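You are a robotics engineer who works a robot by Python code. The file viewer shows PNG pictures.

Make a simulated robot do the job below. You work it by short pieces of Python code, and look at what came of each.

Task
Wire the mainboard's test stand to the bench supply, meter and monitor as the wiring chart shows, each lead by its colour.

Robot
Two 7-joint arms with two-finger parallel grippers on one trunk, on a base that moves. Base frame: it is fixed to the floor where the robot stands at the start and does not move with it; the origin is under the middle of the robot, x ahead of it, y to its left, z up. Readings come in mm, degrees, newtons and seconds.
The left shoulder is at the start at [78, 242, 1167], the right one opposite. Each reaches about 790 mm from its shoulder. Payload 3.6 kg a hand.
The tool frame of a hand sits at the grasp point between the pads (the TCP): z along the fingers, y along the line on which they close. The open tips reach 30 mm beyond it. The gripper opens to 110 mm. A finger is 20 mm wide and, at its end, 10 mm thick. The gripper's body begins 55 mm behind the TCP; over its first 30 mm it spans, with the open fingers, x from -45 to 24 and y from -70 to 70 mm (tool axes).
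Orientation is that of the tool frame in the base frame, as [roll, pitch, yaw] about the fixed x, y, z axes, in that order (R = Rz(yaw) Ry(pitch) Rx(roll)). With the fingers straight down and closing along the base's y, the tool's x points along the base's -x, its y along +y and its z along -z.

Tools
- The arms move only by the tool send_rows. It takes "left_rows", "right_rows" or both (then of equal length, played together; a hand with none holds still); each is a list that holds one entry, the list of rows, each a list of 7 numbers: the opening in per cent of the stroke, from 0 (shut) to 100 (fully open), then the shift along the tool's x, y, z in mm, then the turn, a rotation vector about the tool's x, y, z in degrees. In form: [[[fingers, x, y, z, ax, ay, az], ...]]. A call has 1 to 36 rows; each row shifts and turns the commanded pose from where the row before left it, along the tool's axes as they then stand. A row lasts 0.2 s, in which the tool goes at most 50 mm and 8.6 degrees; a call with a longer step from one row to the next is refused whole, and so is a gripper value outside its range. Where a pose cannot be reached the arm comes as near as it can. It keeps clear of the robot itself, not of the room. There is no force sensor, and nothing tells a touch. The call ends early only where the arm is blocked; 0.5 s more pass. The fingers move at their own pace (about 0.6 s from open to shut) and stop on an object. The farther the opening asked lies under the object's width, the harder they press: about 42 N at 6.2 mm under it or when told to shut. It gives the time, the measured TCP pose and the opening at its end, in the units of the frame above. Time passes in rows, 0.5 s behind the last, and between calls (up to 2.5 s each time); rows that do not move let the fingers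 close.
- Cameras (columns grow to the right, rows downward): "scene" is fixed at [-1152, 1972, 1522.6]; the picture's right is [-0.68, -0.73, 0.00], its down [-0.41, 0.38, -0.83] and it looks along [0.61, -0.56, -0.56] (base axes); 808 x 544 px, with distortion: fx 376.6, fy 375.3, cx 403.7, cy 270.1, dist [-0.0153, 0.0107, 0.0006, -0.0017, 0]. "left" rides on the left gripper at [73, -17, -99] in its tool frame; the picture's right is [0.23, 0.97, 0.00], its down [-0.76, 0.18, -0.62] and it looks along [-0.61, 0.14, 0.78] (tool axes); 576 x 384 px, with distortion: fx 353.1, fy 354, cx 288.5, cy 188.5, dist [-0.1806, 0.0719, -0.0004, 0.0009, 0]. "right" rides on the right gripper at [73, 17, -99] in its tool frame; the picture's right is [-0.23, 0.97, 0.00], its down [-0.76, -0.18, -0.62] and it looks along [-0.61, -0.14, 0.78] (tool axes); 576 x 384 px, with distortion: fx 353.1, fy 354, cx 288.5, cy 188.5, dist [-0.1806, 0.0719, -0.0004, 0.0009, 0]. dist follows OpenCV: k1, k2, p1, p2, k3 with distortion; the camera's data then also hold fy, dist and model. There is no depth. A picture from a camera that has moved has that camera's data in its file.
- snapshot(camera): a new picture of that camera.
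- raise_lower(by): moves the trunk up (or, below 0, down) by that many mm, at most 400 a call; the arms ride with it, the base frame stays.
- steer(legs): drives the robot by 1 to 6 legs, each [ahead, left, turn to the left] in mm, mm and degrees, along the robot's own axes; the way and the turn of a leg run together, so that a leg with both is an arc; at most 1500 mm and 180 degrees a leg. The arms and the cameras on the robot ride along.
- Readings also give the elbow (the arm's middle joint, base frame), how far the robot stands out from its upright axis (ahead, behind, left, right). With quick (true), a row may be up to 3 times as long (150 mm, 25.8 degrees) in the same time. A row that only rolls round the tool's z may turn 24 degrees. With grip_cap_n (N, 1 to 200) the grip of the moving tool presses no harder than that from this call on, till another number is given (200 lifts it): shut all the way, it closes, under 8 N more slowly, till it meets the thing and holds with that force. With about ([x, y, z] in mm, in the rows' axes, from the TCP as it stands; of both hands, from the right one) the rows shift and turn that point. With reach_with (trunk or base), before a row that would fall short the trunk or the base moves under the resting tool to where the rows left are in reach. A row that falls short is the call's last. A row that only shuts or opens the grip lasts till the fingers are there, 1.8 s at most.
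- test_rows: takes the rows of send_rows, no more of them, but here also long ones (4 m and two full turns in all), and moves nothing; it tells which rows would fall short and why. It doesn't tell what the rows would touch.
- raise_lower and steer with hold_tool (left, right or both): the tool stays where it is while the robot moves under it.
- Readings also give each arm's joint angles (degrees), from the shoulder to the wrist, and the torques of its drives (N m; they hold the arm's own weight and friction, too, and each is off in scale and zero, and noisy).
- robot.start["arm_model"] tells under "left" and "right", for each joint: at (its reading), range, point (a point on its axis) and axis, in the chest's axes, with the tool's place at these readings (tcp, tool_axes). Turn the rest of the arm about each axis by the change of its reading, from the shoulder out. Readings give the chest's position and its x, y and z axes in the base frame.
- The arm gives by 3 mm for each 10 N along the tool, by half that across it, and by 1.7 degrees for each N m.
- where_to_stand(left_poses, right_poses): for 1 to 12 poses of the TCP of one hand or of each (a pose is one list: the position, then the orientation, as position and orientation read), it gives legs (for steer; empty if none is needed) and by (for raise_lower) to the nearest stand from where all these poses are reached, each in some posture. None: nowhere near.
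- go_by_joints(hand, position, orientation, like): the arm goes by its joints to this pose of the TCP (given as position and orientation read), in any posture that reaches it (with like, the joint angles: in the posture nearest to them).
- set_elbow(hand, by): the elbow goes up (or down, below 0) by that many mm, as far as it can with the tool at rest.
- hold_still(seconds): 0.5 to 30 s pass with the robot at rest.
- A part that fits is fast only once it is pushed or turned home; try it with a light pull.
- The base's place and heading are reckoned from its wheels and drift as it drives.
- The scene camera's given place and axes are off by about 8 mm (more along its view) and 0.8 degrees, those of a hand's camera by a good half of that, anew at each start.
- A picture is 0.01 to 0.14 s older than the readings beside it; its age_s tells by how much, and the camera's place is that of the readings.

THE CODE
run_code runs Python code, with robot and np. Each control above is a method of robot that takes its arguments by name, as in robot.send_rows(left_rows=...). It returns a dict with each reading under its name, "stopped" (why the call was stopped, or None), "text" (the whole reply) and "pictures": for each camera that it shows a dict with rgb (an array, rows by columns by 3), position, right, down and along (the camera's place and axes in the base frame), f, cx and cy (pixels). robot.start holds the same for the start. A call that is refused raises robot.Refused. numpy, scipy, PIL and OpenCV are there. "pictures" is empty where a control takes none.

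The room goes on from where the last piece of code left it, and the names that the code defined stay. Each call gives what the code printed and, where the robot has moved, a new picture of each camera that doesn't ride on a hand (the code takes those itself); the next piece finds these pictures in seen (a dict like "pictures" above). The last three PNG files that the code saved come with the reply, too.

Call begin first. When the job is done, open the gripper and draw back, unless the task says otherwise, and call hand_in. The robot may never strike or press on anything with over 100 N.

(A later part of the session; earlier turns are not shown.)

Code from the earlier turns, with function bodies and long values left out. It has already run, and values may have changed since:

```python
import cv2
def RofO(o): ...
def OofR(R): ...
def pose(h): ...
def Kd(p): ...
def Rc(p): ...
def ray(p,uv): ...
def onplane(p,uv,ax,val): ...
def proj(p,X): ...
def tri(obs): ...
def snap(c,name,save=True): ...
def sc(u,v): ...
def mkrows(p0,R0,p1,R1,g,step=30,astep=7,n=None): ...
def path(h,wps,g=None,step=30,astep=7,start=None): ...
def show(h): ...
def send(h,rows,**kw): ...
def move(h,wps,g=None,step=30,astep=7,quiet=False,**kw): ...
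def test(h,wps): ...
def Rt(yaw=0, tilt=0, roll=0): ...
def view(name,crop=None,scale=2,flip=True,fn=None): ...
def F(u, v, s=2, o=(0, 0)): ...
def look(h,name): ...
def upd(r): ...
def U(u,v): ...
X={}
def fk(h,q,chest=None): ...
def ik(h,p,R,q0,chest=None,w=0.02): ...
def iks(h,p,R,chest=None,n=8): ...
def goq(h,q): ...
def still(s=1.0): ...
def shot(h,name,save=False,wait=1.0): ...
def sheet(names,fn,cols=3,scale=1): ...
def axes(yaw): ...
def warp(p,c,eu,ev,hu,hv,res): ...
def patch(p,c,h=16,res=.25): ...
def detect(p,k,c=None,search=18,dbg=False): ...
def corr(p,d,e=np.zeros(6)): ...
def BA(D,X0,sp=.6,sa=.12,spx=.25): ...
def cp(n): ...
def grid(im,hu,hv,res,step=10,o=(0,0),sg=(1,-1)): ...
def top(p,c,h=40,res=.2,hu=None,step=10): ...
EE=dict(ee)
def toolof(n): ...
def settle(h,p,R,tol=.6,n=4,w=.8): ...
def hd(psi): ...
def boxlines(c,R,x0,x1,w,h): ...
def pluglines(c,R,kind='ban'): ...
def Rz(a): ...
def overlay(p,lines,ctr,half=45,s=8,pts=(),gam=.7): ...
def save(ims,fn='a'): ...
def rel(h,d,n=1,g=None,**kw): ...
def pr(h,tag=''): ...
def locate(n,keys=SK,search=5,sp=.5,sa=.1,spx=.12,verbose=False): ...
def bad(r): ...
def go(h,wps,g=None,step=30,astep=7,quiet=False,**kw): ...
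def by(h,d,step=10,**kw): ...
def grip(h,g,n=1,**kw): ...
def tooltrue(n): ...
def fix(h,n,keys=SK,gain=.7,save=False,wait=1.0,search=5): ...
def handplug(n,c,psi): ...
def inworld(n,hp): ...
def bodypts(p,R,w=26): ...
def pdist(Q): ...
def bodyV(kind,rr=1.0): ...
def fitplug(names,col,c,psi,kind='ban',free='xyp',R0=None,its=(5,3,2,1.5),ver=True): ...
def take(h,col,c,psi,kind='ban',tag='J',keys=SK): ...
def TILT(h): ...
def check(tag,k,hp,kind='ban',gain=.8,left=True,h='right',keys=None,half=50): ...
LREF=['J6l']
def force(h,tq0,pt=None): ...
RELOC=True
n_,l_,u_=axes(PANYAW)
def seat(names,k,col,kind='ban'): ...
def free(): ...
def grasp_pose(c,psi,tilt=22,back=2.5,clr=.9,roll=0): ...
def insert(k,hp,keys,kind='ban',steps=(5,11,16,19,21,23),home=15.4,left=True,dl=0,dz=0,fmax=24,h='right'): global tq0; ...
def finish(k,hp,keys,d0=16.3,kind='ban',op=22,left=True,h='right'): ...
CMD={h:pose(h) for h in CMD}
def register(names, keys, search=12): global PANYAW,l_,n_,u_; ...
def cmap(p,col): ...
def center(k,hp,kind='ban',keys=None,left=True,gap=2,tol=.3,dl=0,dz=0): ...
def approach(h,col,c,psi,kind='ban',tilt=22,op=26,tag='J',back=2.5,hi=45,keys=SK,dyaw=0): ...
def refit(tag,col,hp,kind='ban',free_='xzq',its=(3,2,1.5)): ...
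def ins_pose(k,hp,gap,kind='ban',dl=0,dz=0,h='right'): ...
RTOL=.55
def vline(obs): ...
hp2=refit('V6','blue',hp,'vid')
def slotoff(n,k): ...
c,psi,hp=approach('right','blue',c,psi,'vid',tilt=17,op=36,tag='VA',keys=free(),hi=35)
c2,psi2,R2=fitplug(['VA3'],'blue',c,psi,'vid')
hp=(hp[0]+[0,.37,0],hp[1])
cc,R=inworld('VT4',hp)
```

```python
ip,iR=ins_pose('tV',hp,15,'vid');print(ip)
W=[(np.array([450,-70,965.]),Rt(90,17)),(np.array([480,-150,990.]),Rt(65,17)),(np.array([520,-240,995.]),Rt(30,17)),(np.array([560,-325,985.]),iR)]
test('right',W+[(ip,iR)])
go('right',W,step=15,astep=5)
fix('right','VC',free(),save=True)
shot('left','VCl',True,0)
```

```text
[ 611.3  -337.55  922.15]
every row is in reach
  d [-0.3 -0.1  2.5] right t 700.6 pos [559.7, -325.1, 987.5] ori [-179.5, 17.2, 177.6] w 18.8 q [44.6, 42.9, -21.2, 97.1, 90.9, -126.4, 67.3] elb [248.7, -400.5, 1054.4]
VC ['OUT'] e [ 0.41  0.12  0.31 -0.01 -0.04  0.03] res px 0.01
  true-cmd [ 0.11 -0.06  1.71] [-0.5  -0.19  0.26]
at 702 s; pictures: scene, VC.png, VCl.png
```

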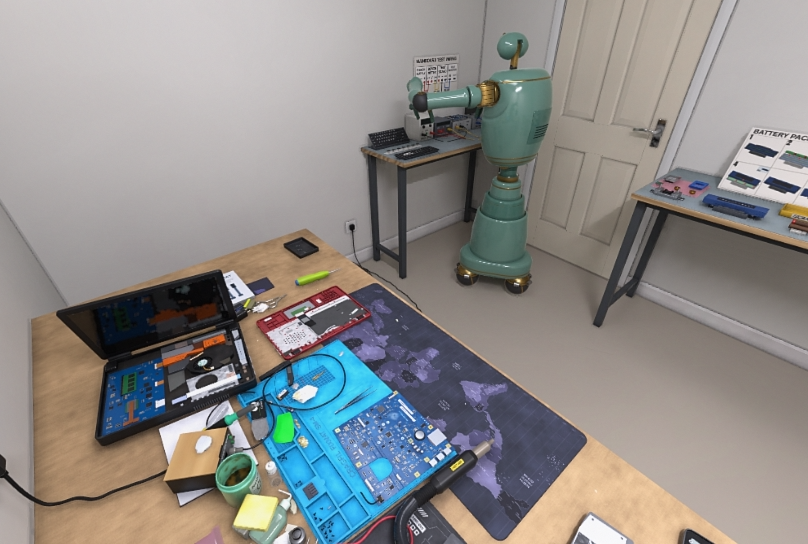

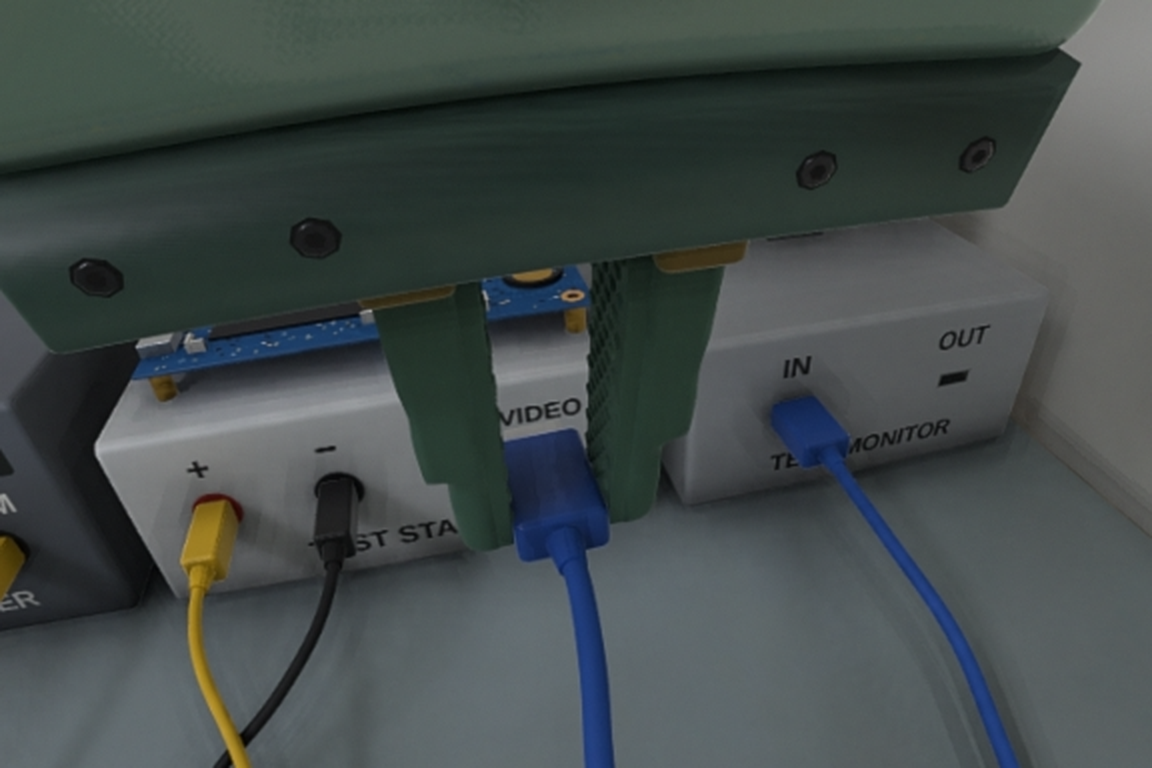

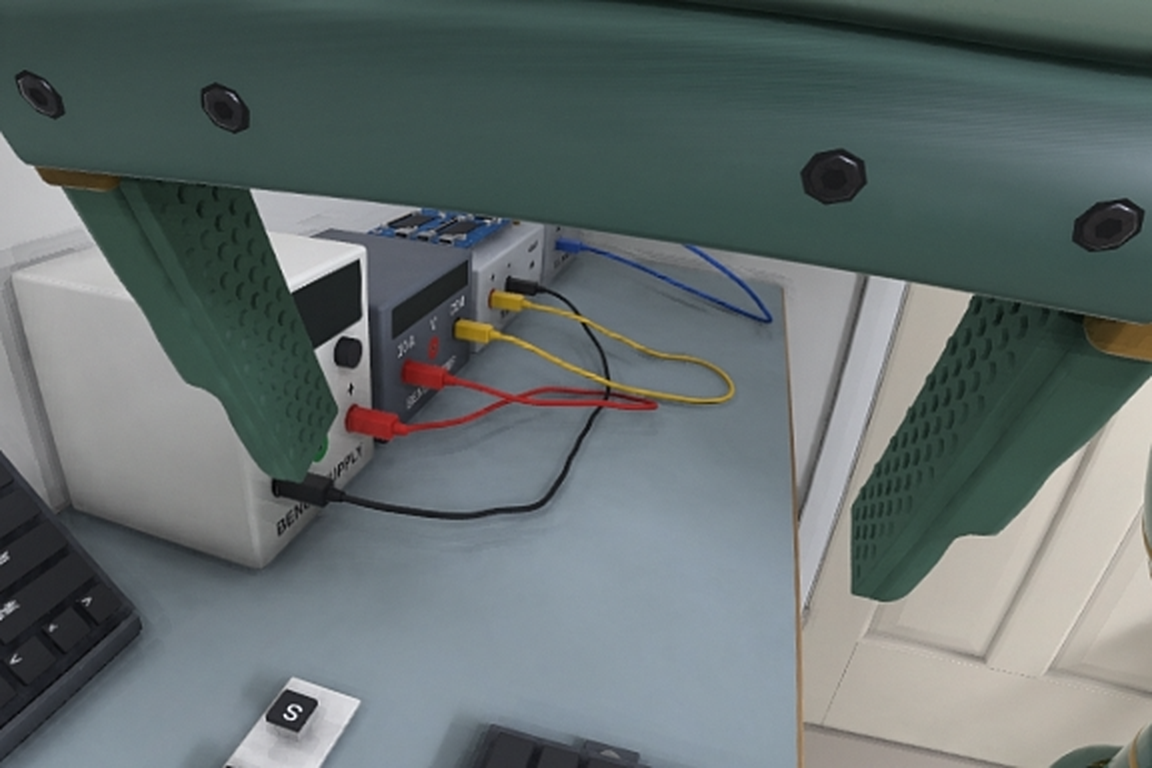

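```python
ip,iR=ins_pose('tV',hp,15,'vid')
go('right',[(ip-25*n_+15*u_,iR),(ip-5*n_,iR),(ip,iR)],step=10)
WL=[(np.array([550,30,1020.]),Rt(-88,36)),(np.array([565,-85,980.]),Rt(-88,36))]
test('left',WL)
go('left',WL,step=25)
fix('left','VL',free(),save=True);LREF[0]='VL'
r=check('VK','tV',hp,'vid',keys=free())
```

```text
d [1.2  0.95 2.35] right t 704.1 pos [612.5, -336.6, 924.5] ori [179.7, 16.7, 177.0] w 18.8 q [47.5, 34.8, -22.2, 76.8, 74.6, -110.1, 48.2] elb [275.4, -367.6, 1044.0]
every row is in reach
  d [ 0.8 -0.1 -0.4] left t 707.8 pos [565.8, -85.1, 979.6] ori [179.8, 35.7, 91.9] w 109.9 q [78.8, -0.4, -76.8, 59.7, 107.7, -72.4, -14.8] elb [383.7, 260.9, 1134.0]
VL ['mV', 'tV'] e [-0.66  0.93 -0.37 -0.07  0.04  0.01] res px 0.04
  true-cmd [ 0.48  0.76 -1.74] [ 0.11 -0.14  0.08]
VK ['OUT'] e [ 0.73  0.44  0.09  0.01 -0.02  0.06] res px 0.01
  true-cmd [ 1.68  0.24 -0.03] [ 0.35  0.19 -0.17]
tip depth -13.43 left 0.38 up -0.16 | cmd -14.30 0.21 -0.14
 709.8 [612.8, -337.4, 923.5] [179.7, 16.7, 177.0] w 18.8 chest [65.1, 45.1, 1224.9] tq [15.85, 6.34, 3.82, 3.74, -0.06, 0.08, 0.11]
at 710 s; pictures: scene, VL.png, a.png
```

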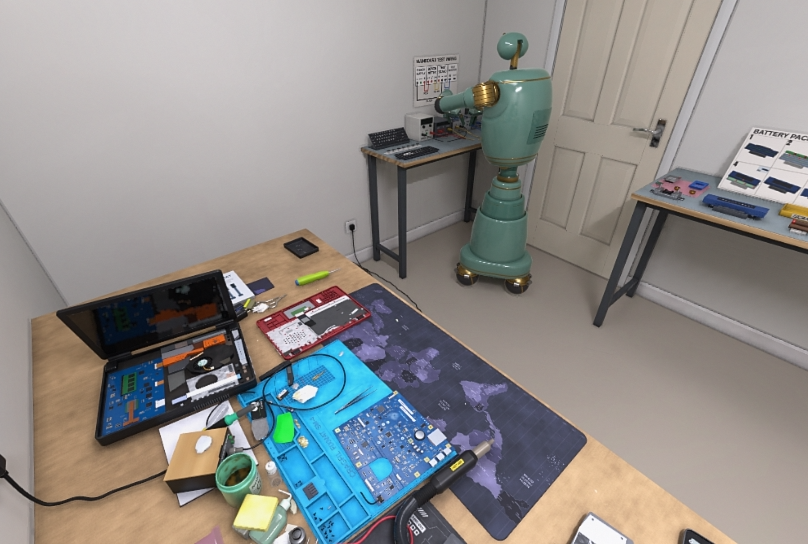

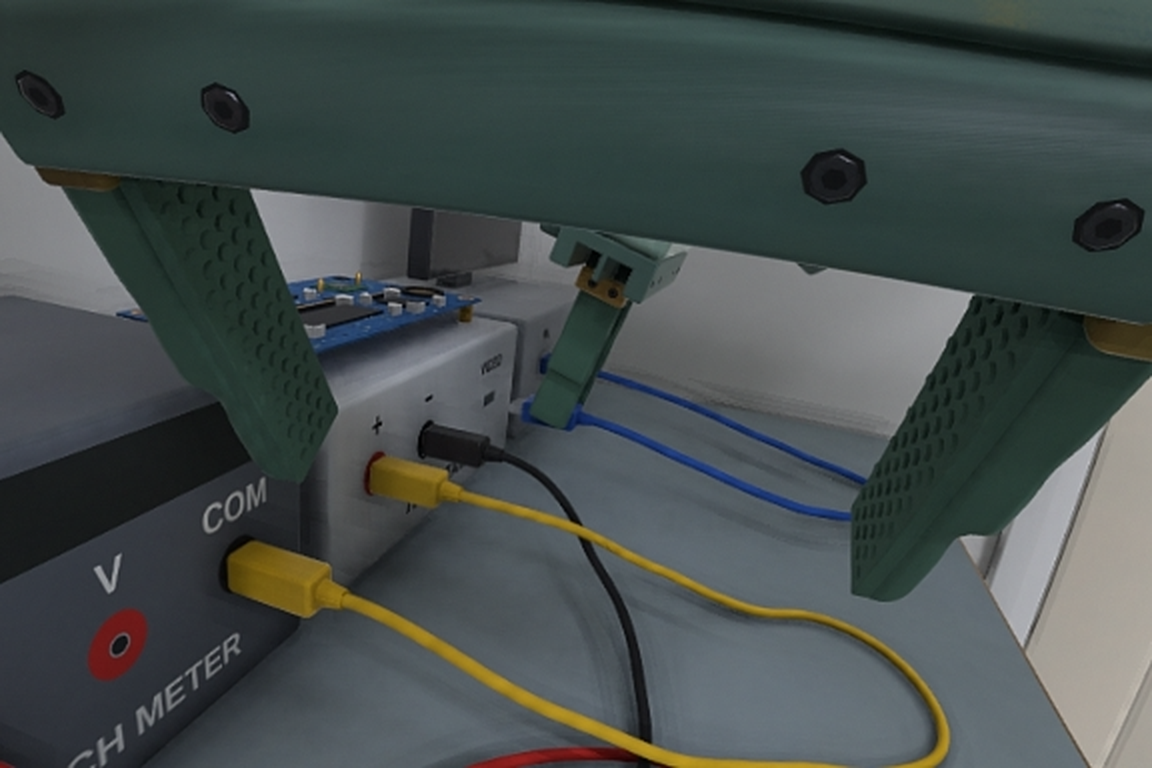

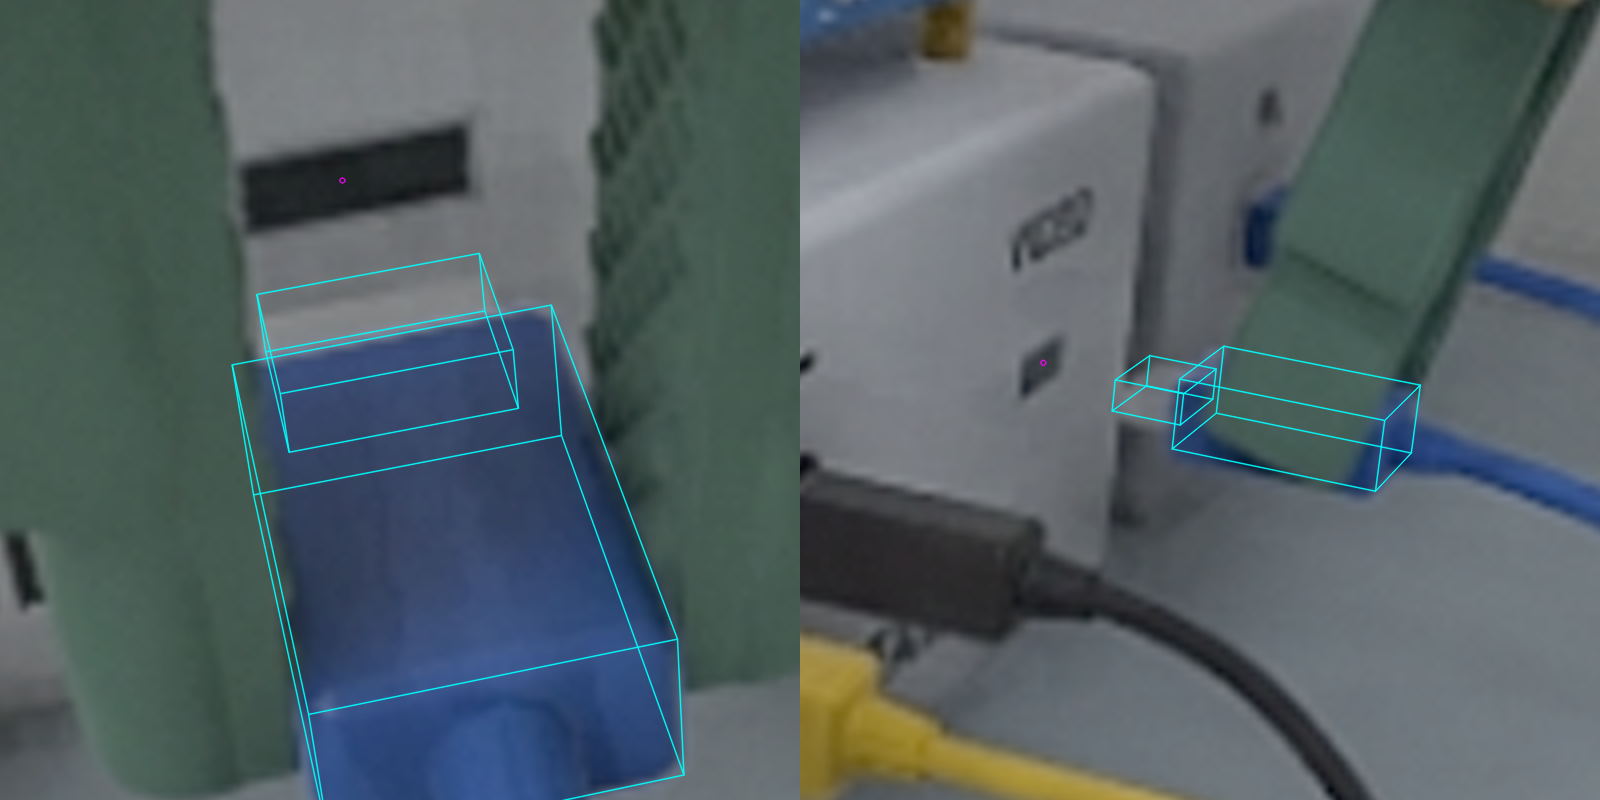

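```python
hp2=refit('VK','blue',hp,'vid');print(hp2[0],hp[0])
print(slotoff('VK','tV'))
print(RELOC,RTOL)
im=warp(cp('VK'),X['tV'],-l_,-u_,14,8,.04);im2=warp(cp('VKl'),X['tV'],-l_,-u_,14,8,.04)
for a in(im,im2):
    cv2.line(a,(350,0),(350,400),(255,0,0),1);cv2.line(a,(0,200),(700,200),(255,0,0),1)
save([im,im2])
```

```text
plug [ 624.21 -337.31  892.96] psi -2.9 pitch up 0.4 roll 0.3 n 19 med 0.17 grow 0.49
shift [ 0.4  0.  -1.2]
[-2.31  0.38 31.16] [-2.28  0.37 29.89]
slot left edge -6.60 right edge 8.60 top -3.00
(np.float64(0.9999999999999574), np.float64(-3.0000000000000107))
True 0.55
at 710 s; pictures: a.png
```

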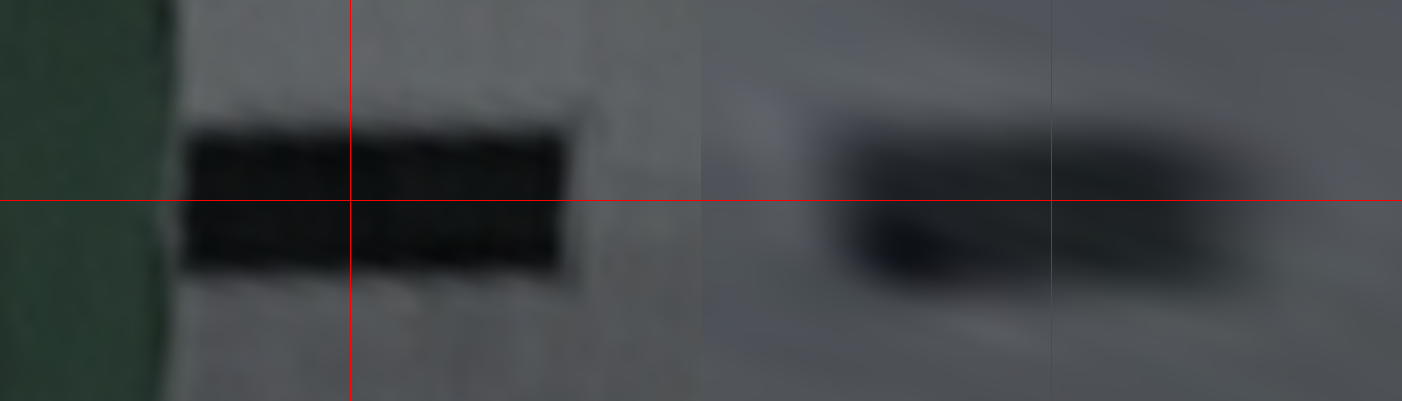

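```python
XtV0=X['tV'].copy()
locate('VKl',['mV','tV'],search=4,sp=.8,verbose=True)
hp2=refit('VK','blue',hp,'vid');print(hp2[0])
cc,R=inworld('VK',hp);c2,_,R2=fitplug(['VK','VKl'],'blue',cc,0,'vid',free='xzq',R0=R,its=(3,2,1.5));t,T=tooltrue('VK');print('two views',T.T@(c2-t))
X['tV']=XtV0-l_*1.0
hp0=hp
hp=(np.array([-2.3,.37,30.85]),Rt(0,17.3).T)
r=center('tV',hp,'vid',keys=['OUT'],gap=4)
print(slotoff('CE','tV'))
```

```text
VKl ['mV', 'tV'] e [-0.65  0.91 -0.38 -0.07  0.04  0.01] res px 0.04
plug [ 623.88 -337.31  893.67] psi -2.9 pitch up 0.5 roll 0.3 n 20 med 0.18 grow 0.51
shift [ 0.07  0.   -0.49]
[-2.2   0.37 30.38]
plug [ 624.74 -337.31  893.08] psi -2.9 pitch up 3.7 roll 0.3 n 110 med 0.14 grow 0.27
two views [-2.85  0.41 31.2 ]
CE ['OUT'] e [ 0.47  0.07  0.46 -0.02 -0.03  0.03] res px 0.01
  true-cmd [-0.25  0.99  0.35] [ 0.01  0.12 -0.3 ]
tip depth -4.35 left 0.78 up 0.28 | cmd -4.16 0.41 0.15
 712.4 [621.4, -338.1, 924.6] [-180.0, 17.1, 177.0] w 18.8 chest [65.1, 45.2, 1224.9] tq [16.27, 6.23, 3.66, 3.76, -0.07, 0.06, 0.12]
CE ['OUT'] e [ 0.46  0.04  0.5  -0.03 -0.03  0.03] res px 0.01
  true-cmd [-0.27  1.    0.38] [ 0.    0.07 -0.22]
tip depth -4.35 left 0.85 up 0.33 | cmd -4.16 0.44 0.17
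 713.7 [621.5, -338.1, 924.6] [-180.0, 17.1, 177.0] w 18.8 chest [65.1, 45.2, 1224.9] tq [16.27, 5.94, 3.68, 3.81, -0.07, 0.09, 0.13]
CE ['OUT'] e [ 0.6   0.7  -0.53  0.05  0.    0.06] res px 0.01
  true-cmd [-0.69  0.17 -0.34] [-0.03  0.1  -0.1 ]
tip depth -4.75 left 0.06 up -0.40 | cmd -4.35 0.04 -0.18
 715.2 [621.8, -339.0, 923.6] [-180.0, 17.1, 177.0] w 18.8 chest [65.1, 45.1, 1224.9] tq [16.26, 5.94, 3.64, 3.76, -0.04, 0.06, 0.11]
CE ['OUT'] e [ 0.9   0.22  0.61 -0.03 -0.04  0.05] res px 0.01
  true-cmd [ 0.33 -0.49 -0.08] [ 0.03  0.04 -0.09]
tip depth -3.67 left -0.51 up -0.11 | cmd -3.84 -0.24 -0.05
 716.7 [622.8, -340.6, 923.6] [-180.0, 17.1, 177.0] w 18.8 chest [65.1, 45.2, 1224.9] tq [16.25, 6.13, 3.62, 3.87, -0.07, 0.11, 0.11]
slot left edge -6.80 right edge 7.20 top -2.90
(np.float64(0.1999999999999602), np.float64(-2.900000000000011))
at 717 s; pictures: scene, a.png
```

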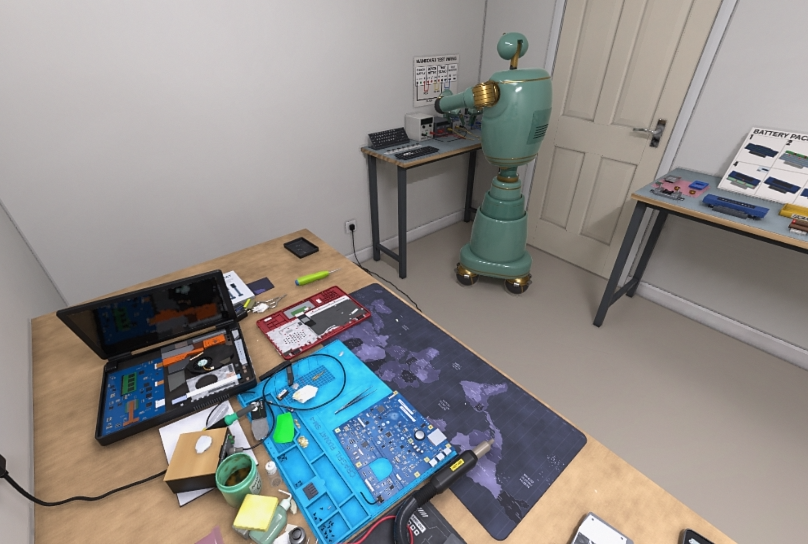

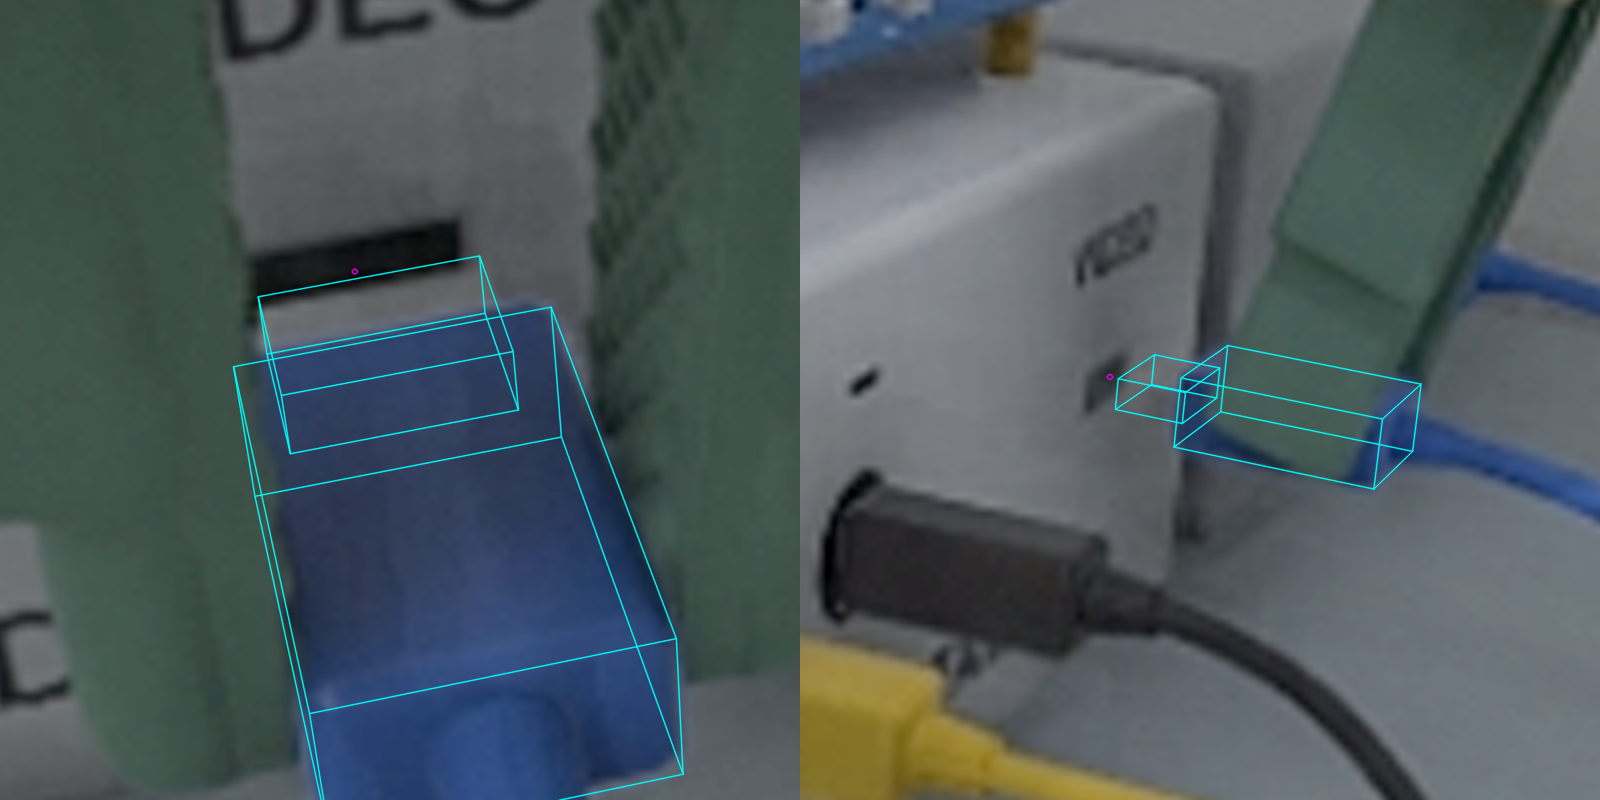

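```python
def slot2(n,k):
    im=warp(cp(n),X[k],-l_,-u_,11,6,.05).astype(float).mean(2)
    xs=np.arange(-11,11.01,.05);ys=np.arange(-6,6.01,.05)
    pv=im[:,160:300].mean(1);m=(ys>-5)&(ys<-1);g=-np.gradient(pv);w=np.clip(g[m]-.4*g[m].max(),0,None);t=(w*ys[m]).sum()/w.sum()
    rows=(ys>t+.8)&(ys<t+2.0);ph=im[rows].mean(0);m=(xs>5)&(xs<10.5);g=np.gradient(ph);w=np.clip(g[m]-.4*g[m].max(),0,None);r=(w*xs[m]).sum()/w.sum()
    return r,t
r0,t0=slot2('VK','tV');print('ref',r0,t0,slot2('CE','tV'))
def rel(tag):
    r=check(tag,'tV',hp,'vid',keys=['OUT'],gain=0);a,t=slot2(tag,'tV')
    out=(r[0],r[1]+(a-7.6),r[2]+(t+2.85));print('REL',np.round(out,2));return out
r=rel('R0')
```

```text
ref 7.685973121618291 -2.7718875649341235 (np.float64(7.03547185748317), np.float64(-2.7519591514726627))
R0 ['OUT'] e [ 0.01 -0.12  0.23 -0.02 -0.01 -0.  ] res px 0.0
  true-cmd [ 0.51 -0.69  0.75] [-0.09  0.04 -0.08]
tip depth -2.98 left -0.77 up 0.73 | cmd -3.50 -0.00 0.00
 718.2 [622.2, -339.7, 925.7] [-179.9, 17.1, 177.0] w 18.8 chest [65.1, 45.1, 1224.9] tq [16.23, 6.12, 3.53, 3.92, -0.06, 0.07, 0.12]
REL [-2.98 -1.15  1.08]
at 718 s; pictures: scene, a.png
```

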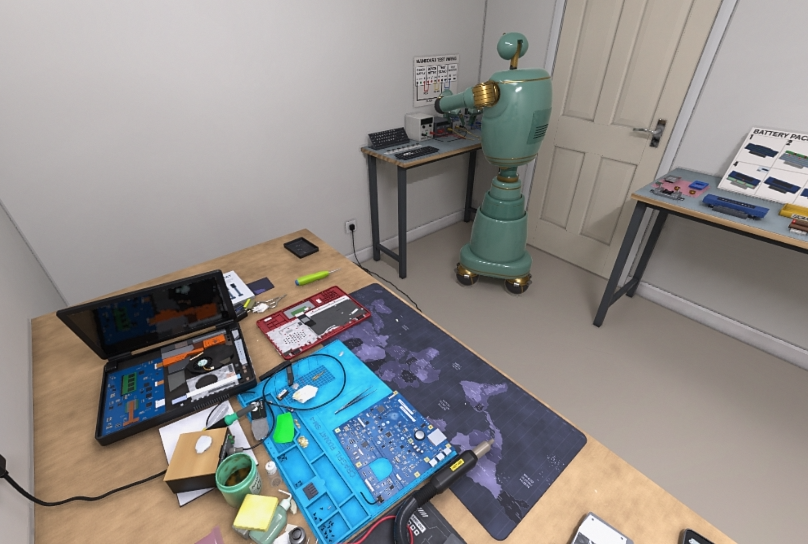

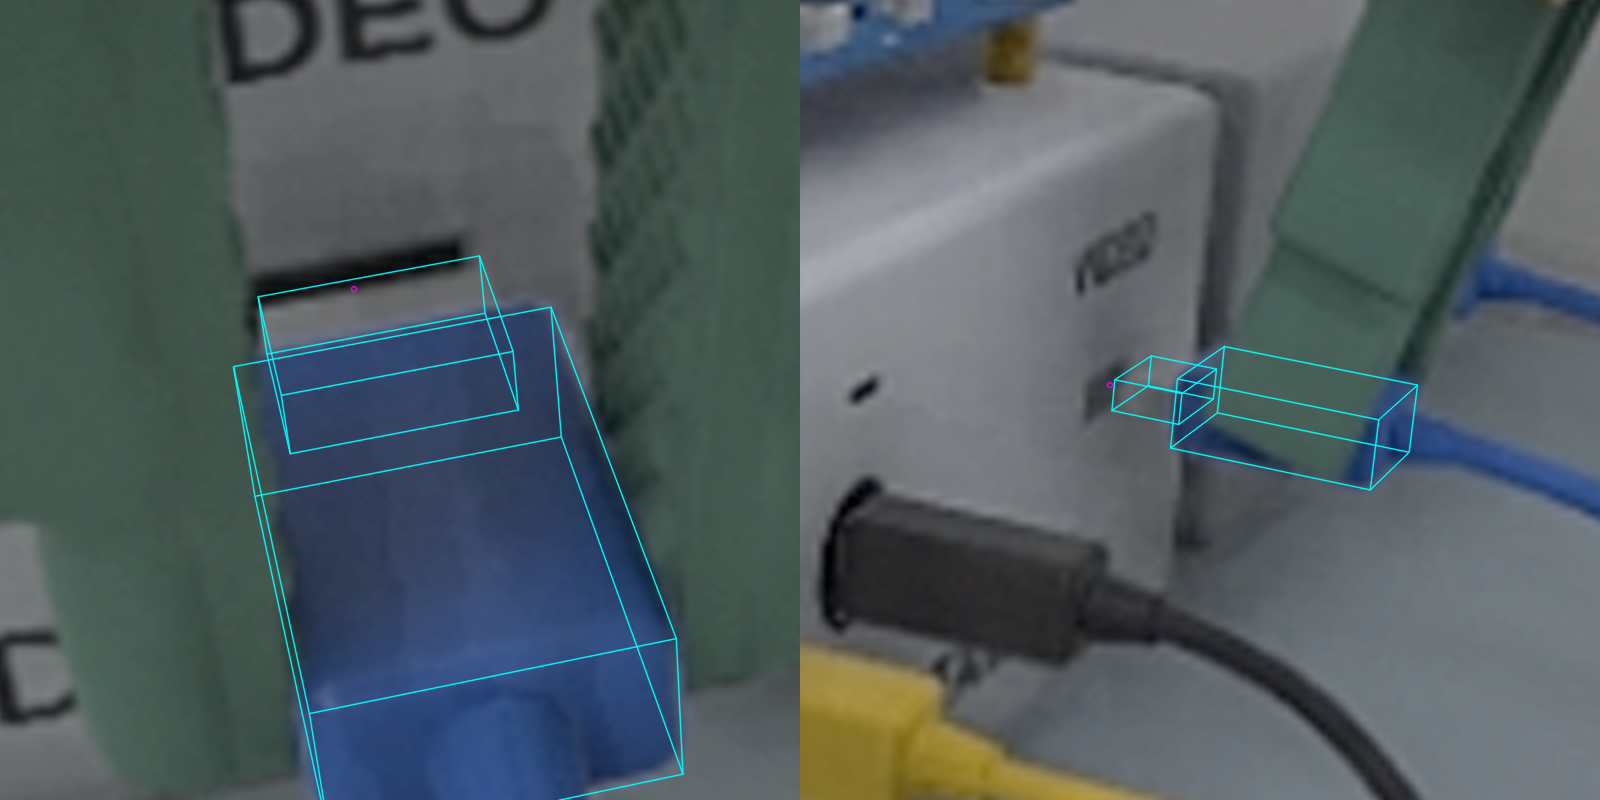

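```python
def nudge(dn,dl,du):
    p,R=CMD['right'];go('right',[(p+n_*dn+l_*dl+u_*du,R)],step=1.5,quiet=True);CMD['right']=(p+n_*dn,R)
def lfit(tag):
    cc,R=inworld(tag,hp);c2,_,R2=fitplug([tag+'l'],'blue',cc,0,'vid',free='xz',R0=R,its=(2,1.5),ver=False);d=c2+R[:,0]*24.5-X['tV'];print('left cam: depth %.2f up %.2f'%(d@n_,d@u_))
lfit('R0')
nudge(0,.9,-.7);r=rel('R1');lfit('R1')
```

```text
left cam: depth -2.98 up 0.76
R1 ['OUT'] e [ 0.68  0.72 -0.47  0.05 -0.    0.06] res px 0.01
  true-cmd [0.37 0.85 0.17] [0.01 0.01 0.02]
tip depth -3.17 left 0.89 up 0.16 | cmd -3.50 -0.00 0.00
 719.7 [622.7, -337.8, 924.7] [-179.9, 17.1, 177.0] w 18.8 chest [65.1, 45.2, 1224.9] tq [16.25, 6.26, 3.62, 3.74, -0.06, 0.08, 0.11]
REL [-3.17  0.3   0.48]
left cam: depth -2.75 up -0.23
at 720 s; pictures: scene, a.png
```

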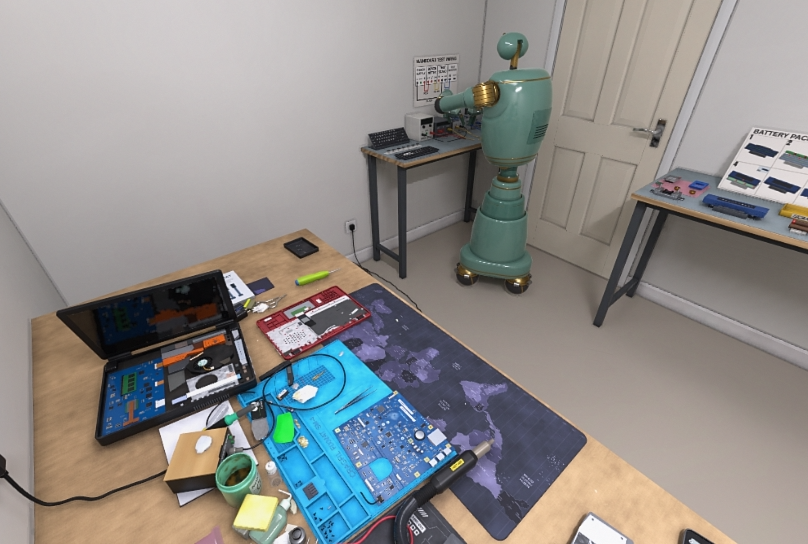

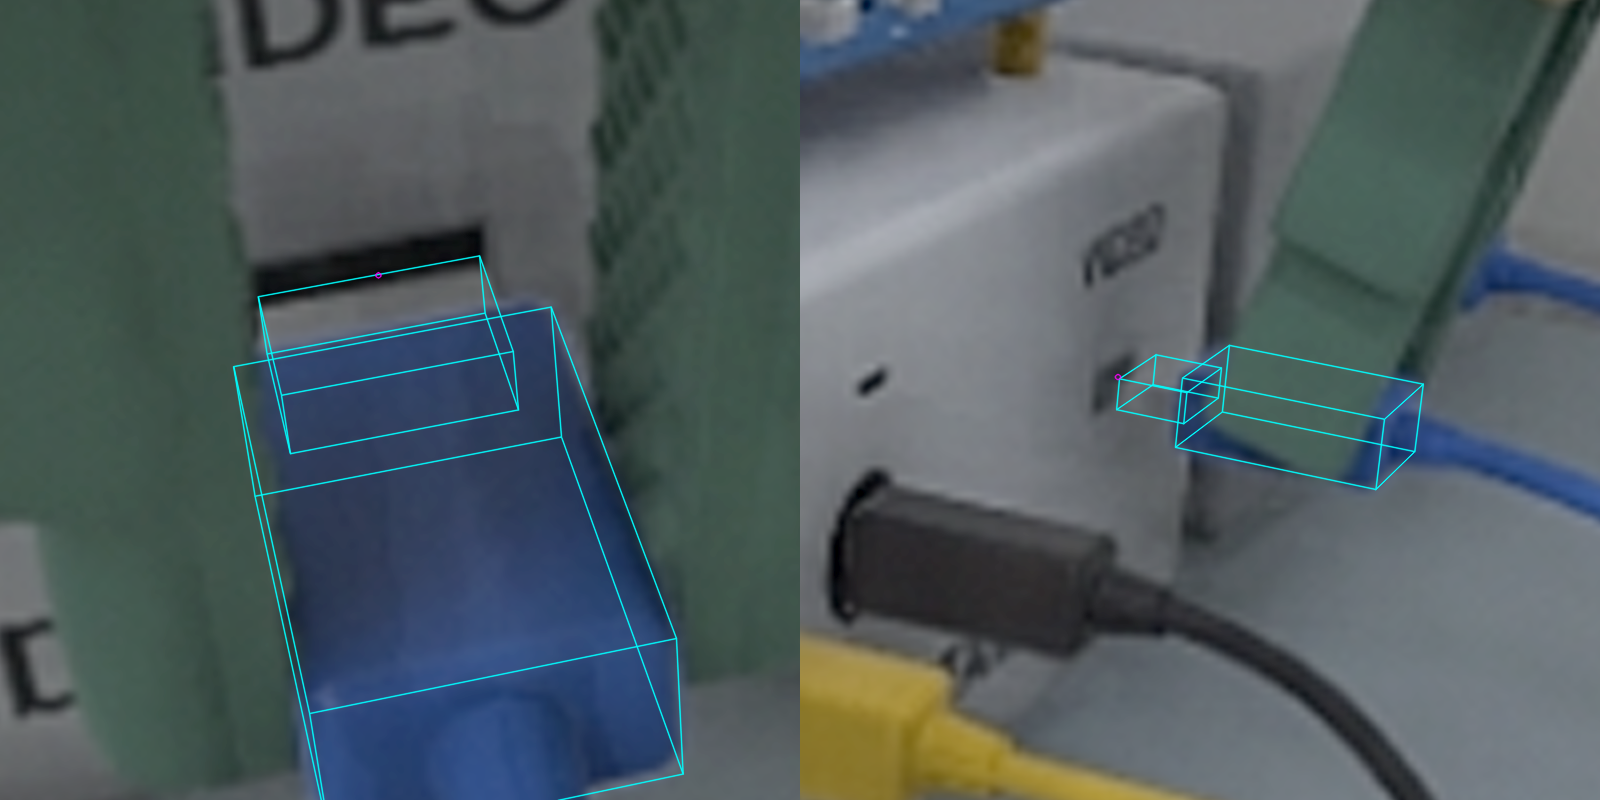

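```python
nudge(0,-.15,0)
r=insert('tV',hp,['OUT'],'vid',steps=(4,8,12,14,16),home=8.5,fmax=26);print(r)
```

```text
IN0 ['OUT'] e [ 0.37  0.12  0.21 -0.01 -0.02  0.02] res px 0.0
  true-cmd [-1.23  1.45 -0.16] [ 0.05  0.3  -0.04]
tip depth 2.55 left 1.38 up -0.35 | cmd 4.00 0.00 0.00
 723.2 [629.8, -339.6, 924.0] [-180.0, 17.0, 177.0] w 18.8 chest [64.8, 45.1, 1225.0] tq [18.14, 5.56, 3.93, 4.43, -0.16, 0.55, 0.13]
F [ 4.7  -0.43  0.59]
IN1 ['OUT'] e [ 0.8   0.11  0.69 -0.03 -0.04  0.04] res px 0.01
  true-cmd [-2.35  0.82 -0.46] [-0.1   0.55 -0.1 ]
tip depth 5.34 left 0.59 up -0.80 | cmd 8.00 0.00 0.00
 725.1 [631.3, -338.4, 924.4] [-179.8, 16.5, 177.0] w 18.8 chest [64.0, 45.0, 1225.6] tq [19.67, 4.83, 4.35, 4.8, -0.26, 1.25, 0.11]
F [10.1  -0.36  0.07]
  true-cmd [-3.31  1.07 -1.12] [ 0.03  0.45 -0.1 ]
tip depth 8.42 left 0.86 up -1.40 | cmd 12.00 -0.00 0.00
 727.3 [635.0, -338.8, 924.7] [-180.0, 16.6, 177.0] w 18.8 chest [63.9, 45.2, 1225.6] tq [19.5, 5.17, 4.02, 4.49, -0.43, 1.18, 0.13]
F [10.52 -1.11 -0.68]
  true-cmd [-2.97  0.39 -0.64] [ 0.01  0.76 -0.01]
tip depth 10.62 left 0.23 up -1.12 | cmd 14.00 -0.00 0.00
 729.0 [635.2, -338.8, 924.9] [-179.9, 16.5, 177.1] w 18.8 chest [64.8, 44.8, 1226.0] tq [21.9, 4.72, 4.73, 5.49, -0.56, 1.92, 0.17]
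F [15.36 -1.05  0.72]
  true-cmd [-5.32  1.01  0.11] [0.05 1.13 0.09]
tip depth 10.06 left 0.81 up -0.59 | cmd 16.00 -0.00 0.00
 730.6 [635.4, -338.9, 925.1] [-179.9, 16.1, 177.3] w 18.8 chest [63.8, 45.6, 1224.9] tq [23.66, 5.14, 5.28, 5.6, -1.09, 2.46, 0.18]
F [21.14 -2.84  0.29]
HOME
(np.float64(10.062315172854385), np.float64(0.8114605892043191), np.float64(-0.5885005398363319))
at 731 s; pictures: scene, a.png
```

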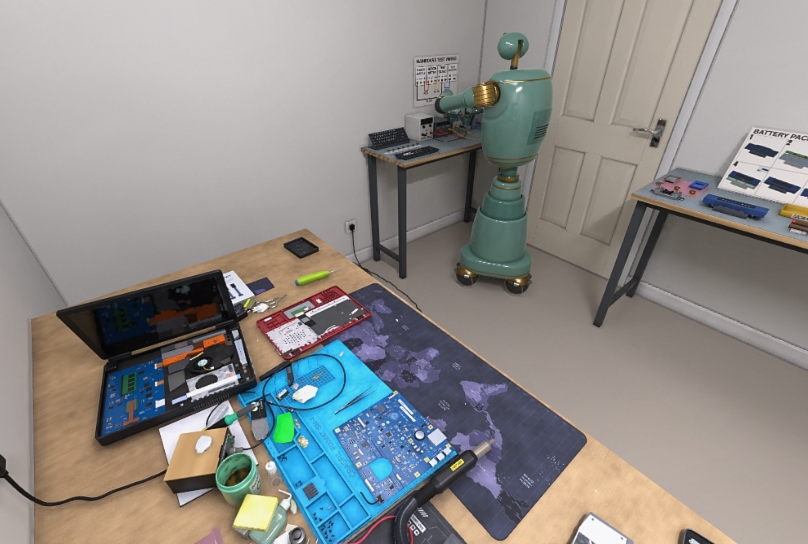

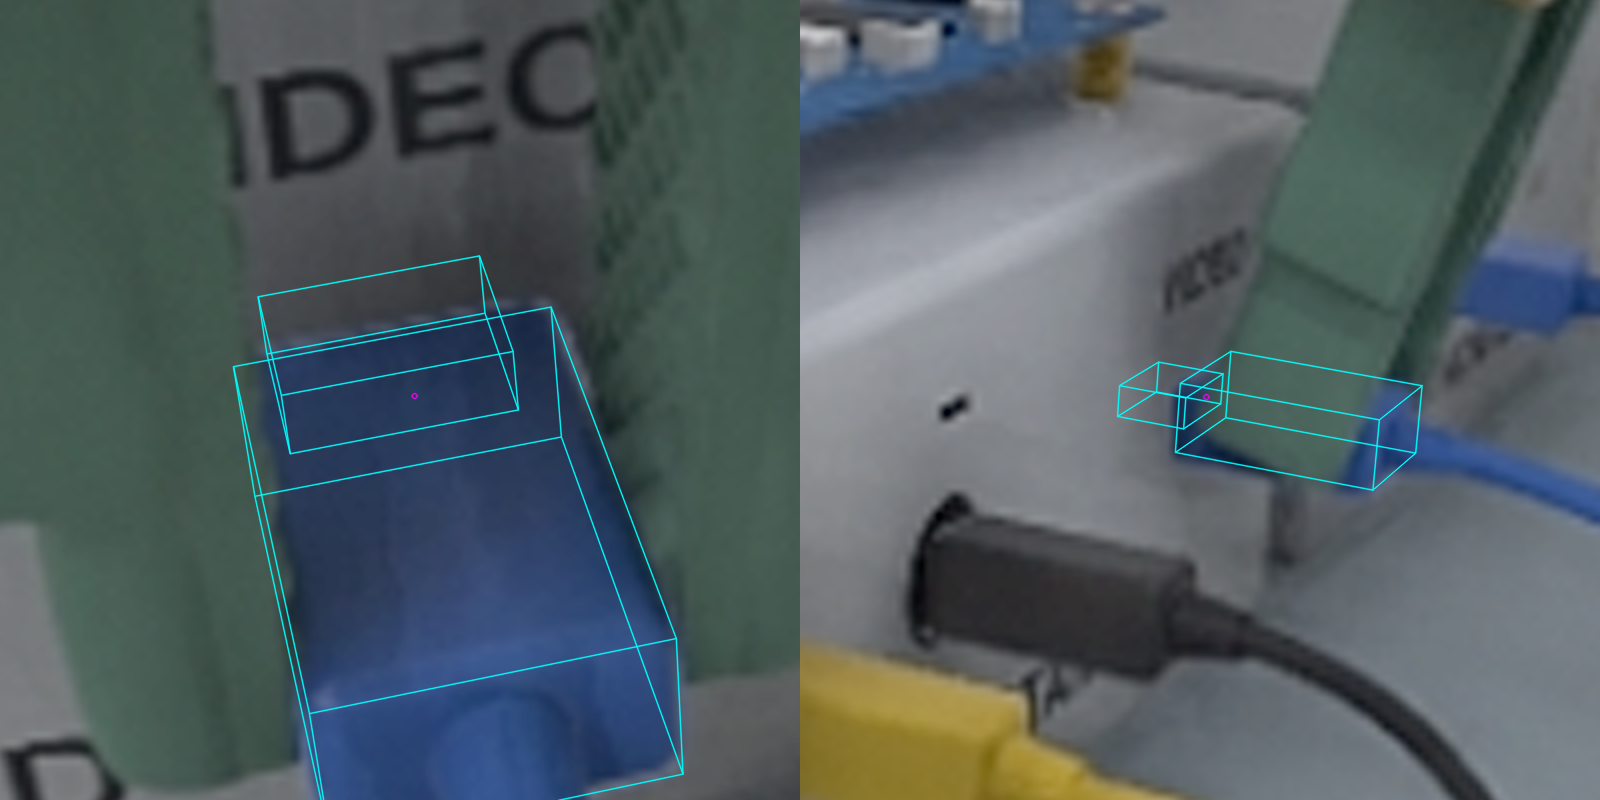

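```python
finish('tV',hp,['OUT'],d0=10.0,kind='vid',op=29)
fix('right','VS',['OUT'],save=True)
fix('left','VSl',['mV'],gain=0,wait=0,save=True)
save(seat(['VS','VSl'],'tV','blue','vid'))
```

```text
true-cmd [ 0.96 -0.01 -0.83] [-0.21 -0.2  -0.23]
tip depth 9.47 left -0.21 up -0.70 | cmd 8.40 0.00 0.00
 733.0 [634.7, -338.6, 924.4] [-179.8, 17.5, 177.0] w 18.8 chest [65.7, 43.4, 1225.6] tq [14.92, 3.74, 2.38, 3.93, 0.75, 0.08, 0.09]
F [-0.89  2.91 -1.78]
  true-cmd [-1.45 -0.37  0.39] [-0.04  0.4   0.14]
tip depth 8.97 left -0.38 up 0.15 | cmd 10.60 -0.00 0.00
 735.4 [635.0, -338.8, 924.7] [-179.9, 16.7, 177.4] w 18.8 chest [64.7, 44.3, 1224.2] tq [19.49, 4.59, 3.97, 4.85, -0.13, 1.08, 0.08]
F [8.43 0.23 0.49]
grip 31.8
  d [ 1.22  1.45 -0.46] right t 738.5 pos [589.7, -335.9, 969.6] ori [-179.9, 17.4, 177.3] w 31.8 q [46.6, 38.0, -19.5, 87.1, 83.0, -121.4, 57.6] elb [267.3, -382.5, 1051.3]
VS ['OUT'] e [ 0.7   0.27  0.35 -0.01 -0.04  0.05] res px 0.01
  true-cmd [ 2.65  0.91 -0.66] [-0.07 -0.12  0.14]
VSl ['mV'] e [-0.19  0.64 -0.86  0.04  0.03  0.01] res px 0.01
  true-cmd [ 0.18 -0.22 -0.32] [ 0.21 -0.02  0.2 ]
plug [ 647.79 -339.48  893.71] psi -2.7 pitch up 0.0 roll 0.0 n 122 med 0.09 grow 0.62
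tV gap -0.62 left 0.40 up -0.51
at 739 s; pictures: scene, VS.png, VSl.png, a.png
```

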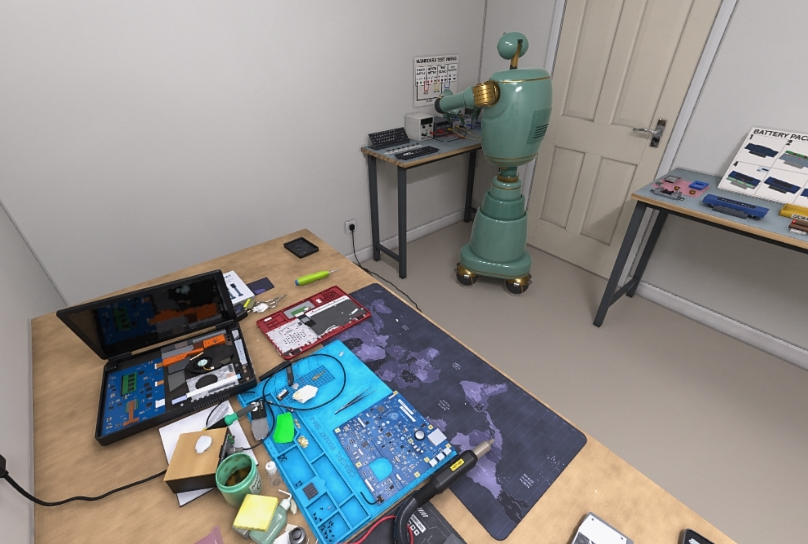

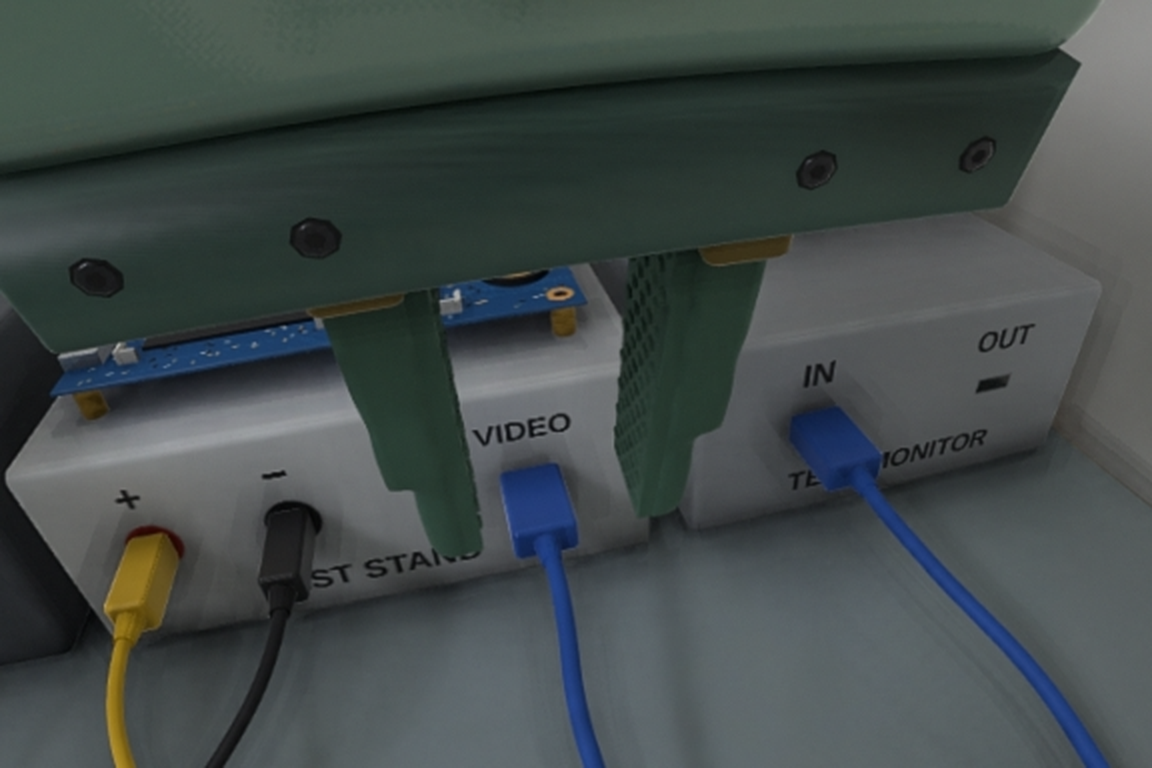

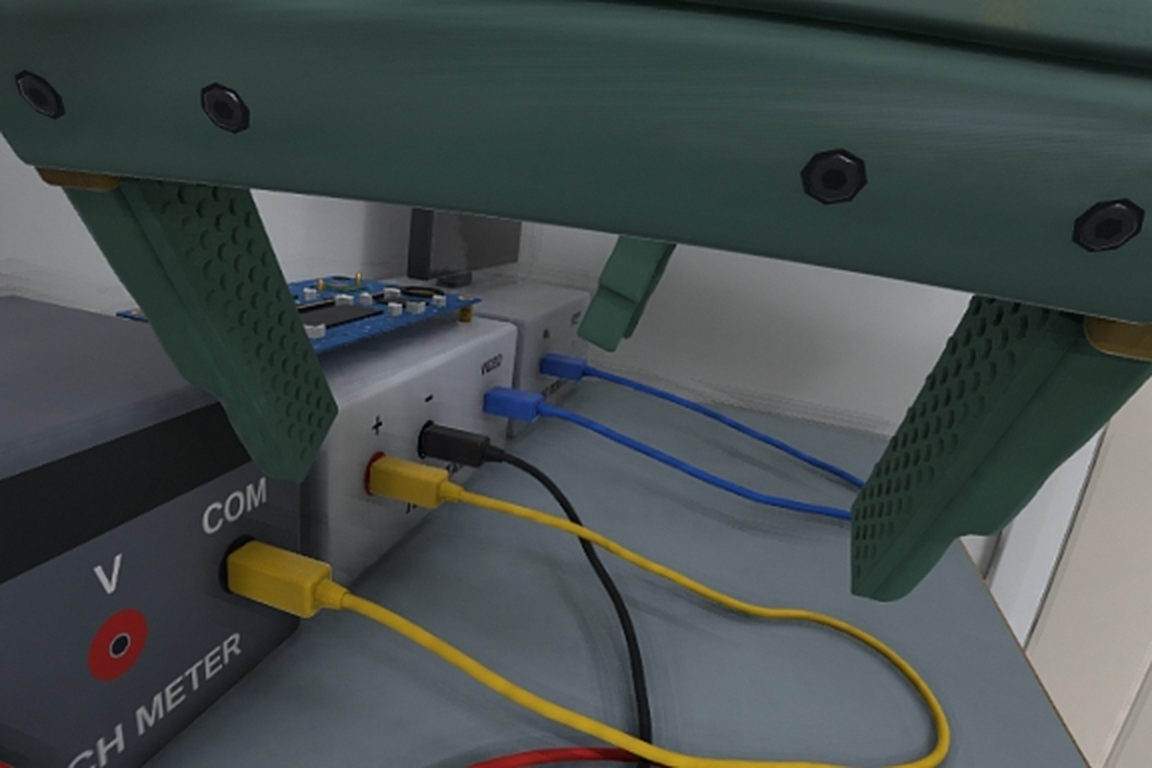

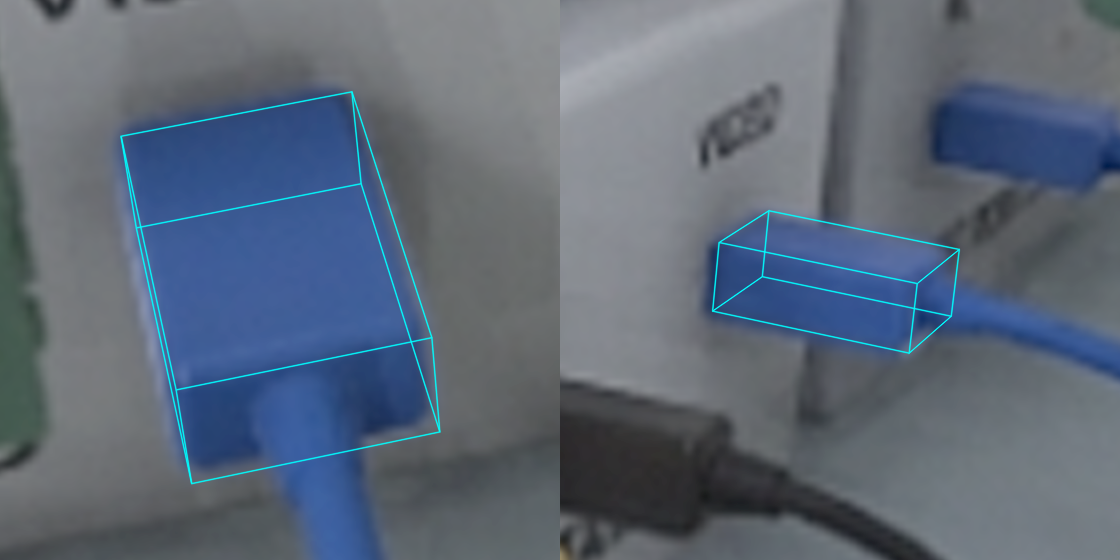

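```python
ims=[]
for k,col,ns in[('mC','yellow',['VSl']),('t+','yellow',['VSl','VS']),('t-','black',['VSl','VS'])]:
    try: ims.append(seat(ns,k,col)[0])
    except Exception as e: print(k,e)
seat(['VSl','VS'],'IN','blue','vid')
save(ims)
view('VSl',crop=(95,195,275,320),scale=7,fn='zoom')
```

```text
plug [ 656.28 -132.02  894.59] psi -2.7 pitch up 0.0 roll 0.0 n 79 med 0.08 grow 0.62
mC gap 0.72 left 0.26 up 0.00
plug [ 653.22 -215.34  894.09] psi -2.7 pitch up 0.0 roll 0.0 n 134 med 0.14 grow 0.67
t+ gap -0.02 left -0.38 up -0.37
plug [ 651.02 -261.37  893.79] psi -2.7 pitch up 0.0 roll 0.0 n 94 med 0.21 grow 0.14
t- gap 0.05 left -0.35 up -0.60
plug [ 643.32 -442.56  893.02] psi -2.7 pitch up 0.0 roll 0.0 n 106 med 0.17 grow 0.53
IN gap -0.90 left -1.40 up -1.02
at 739 s; pictures: a.png, zoom.png
```

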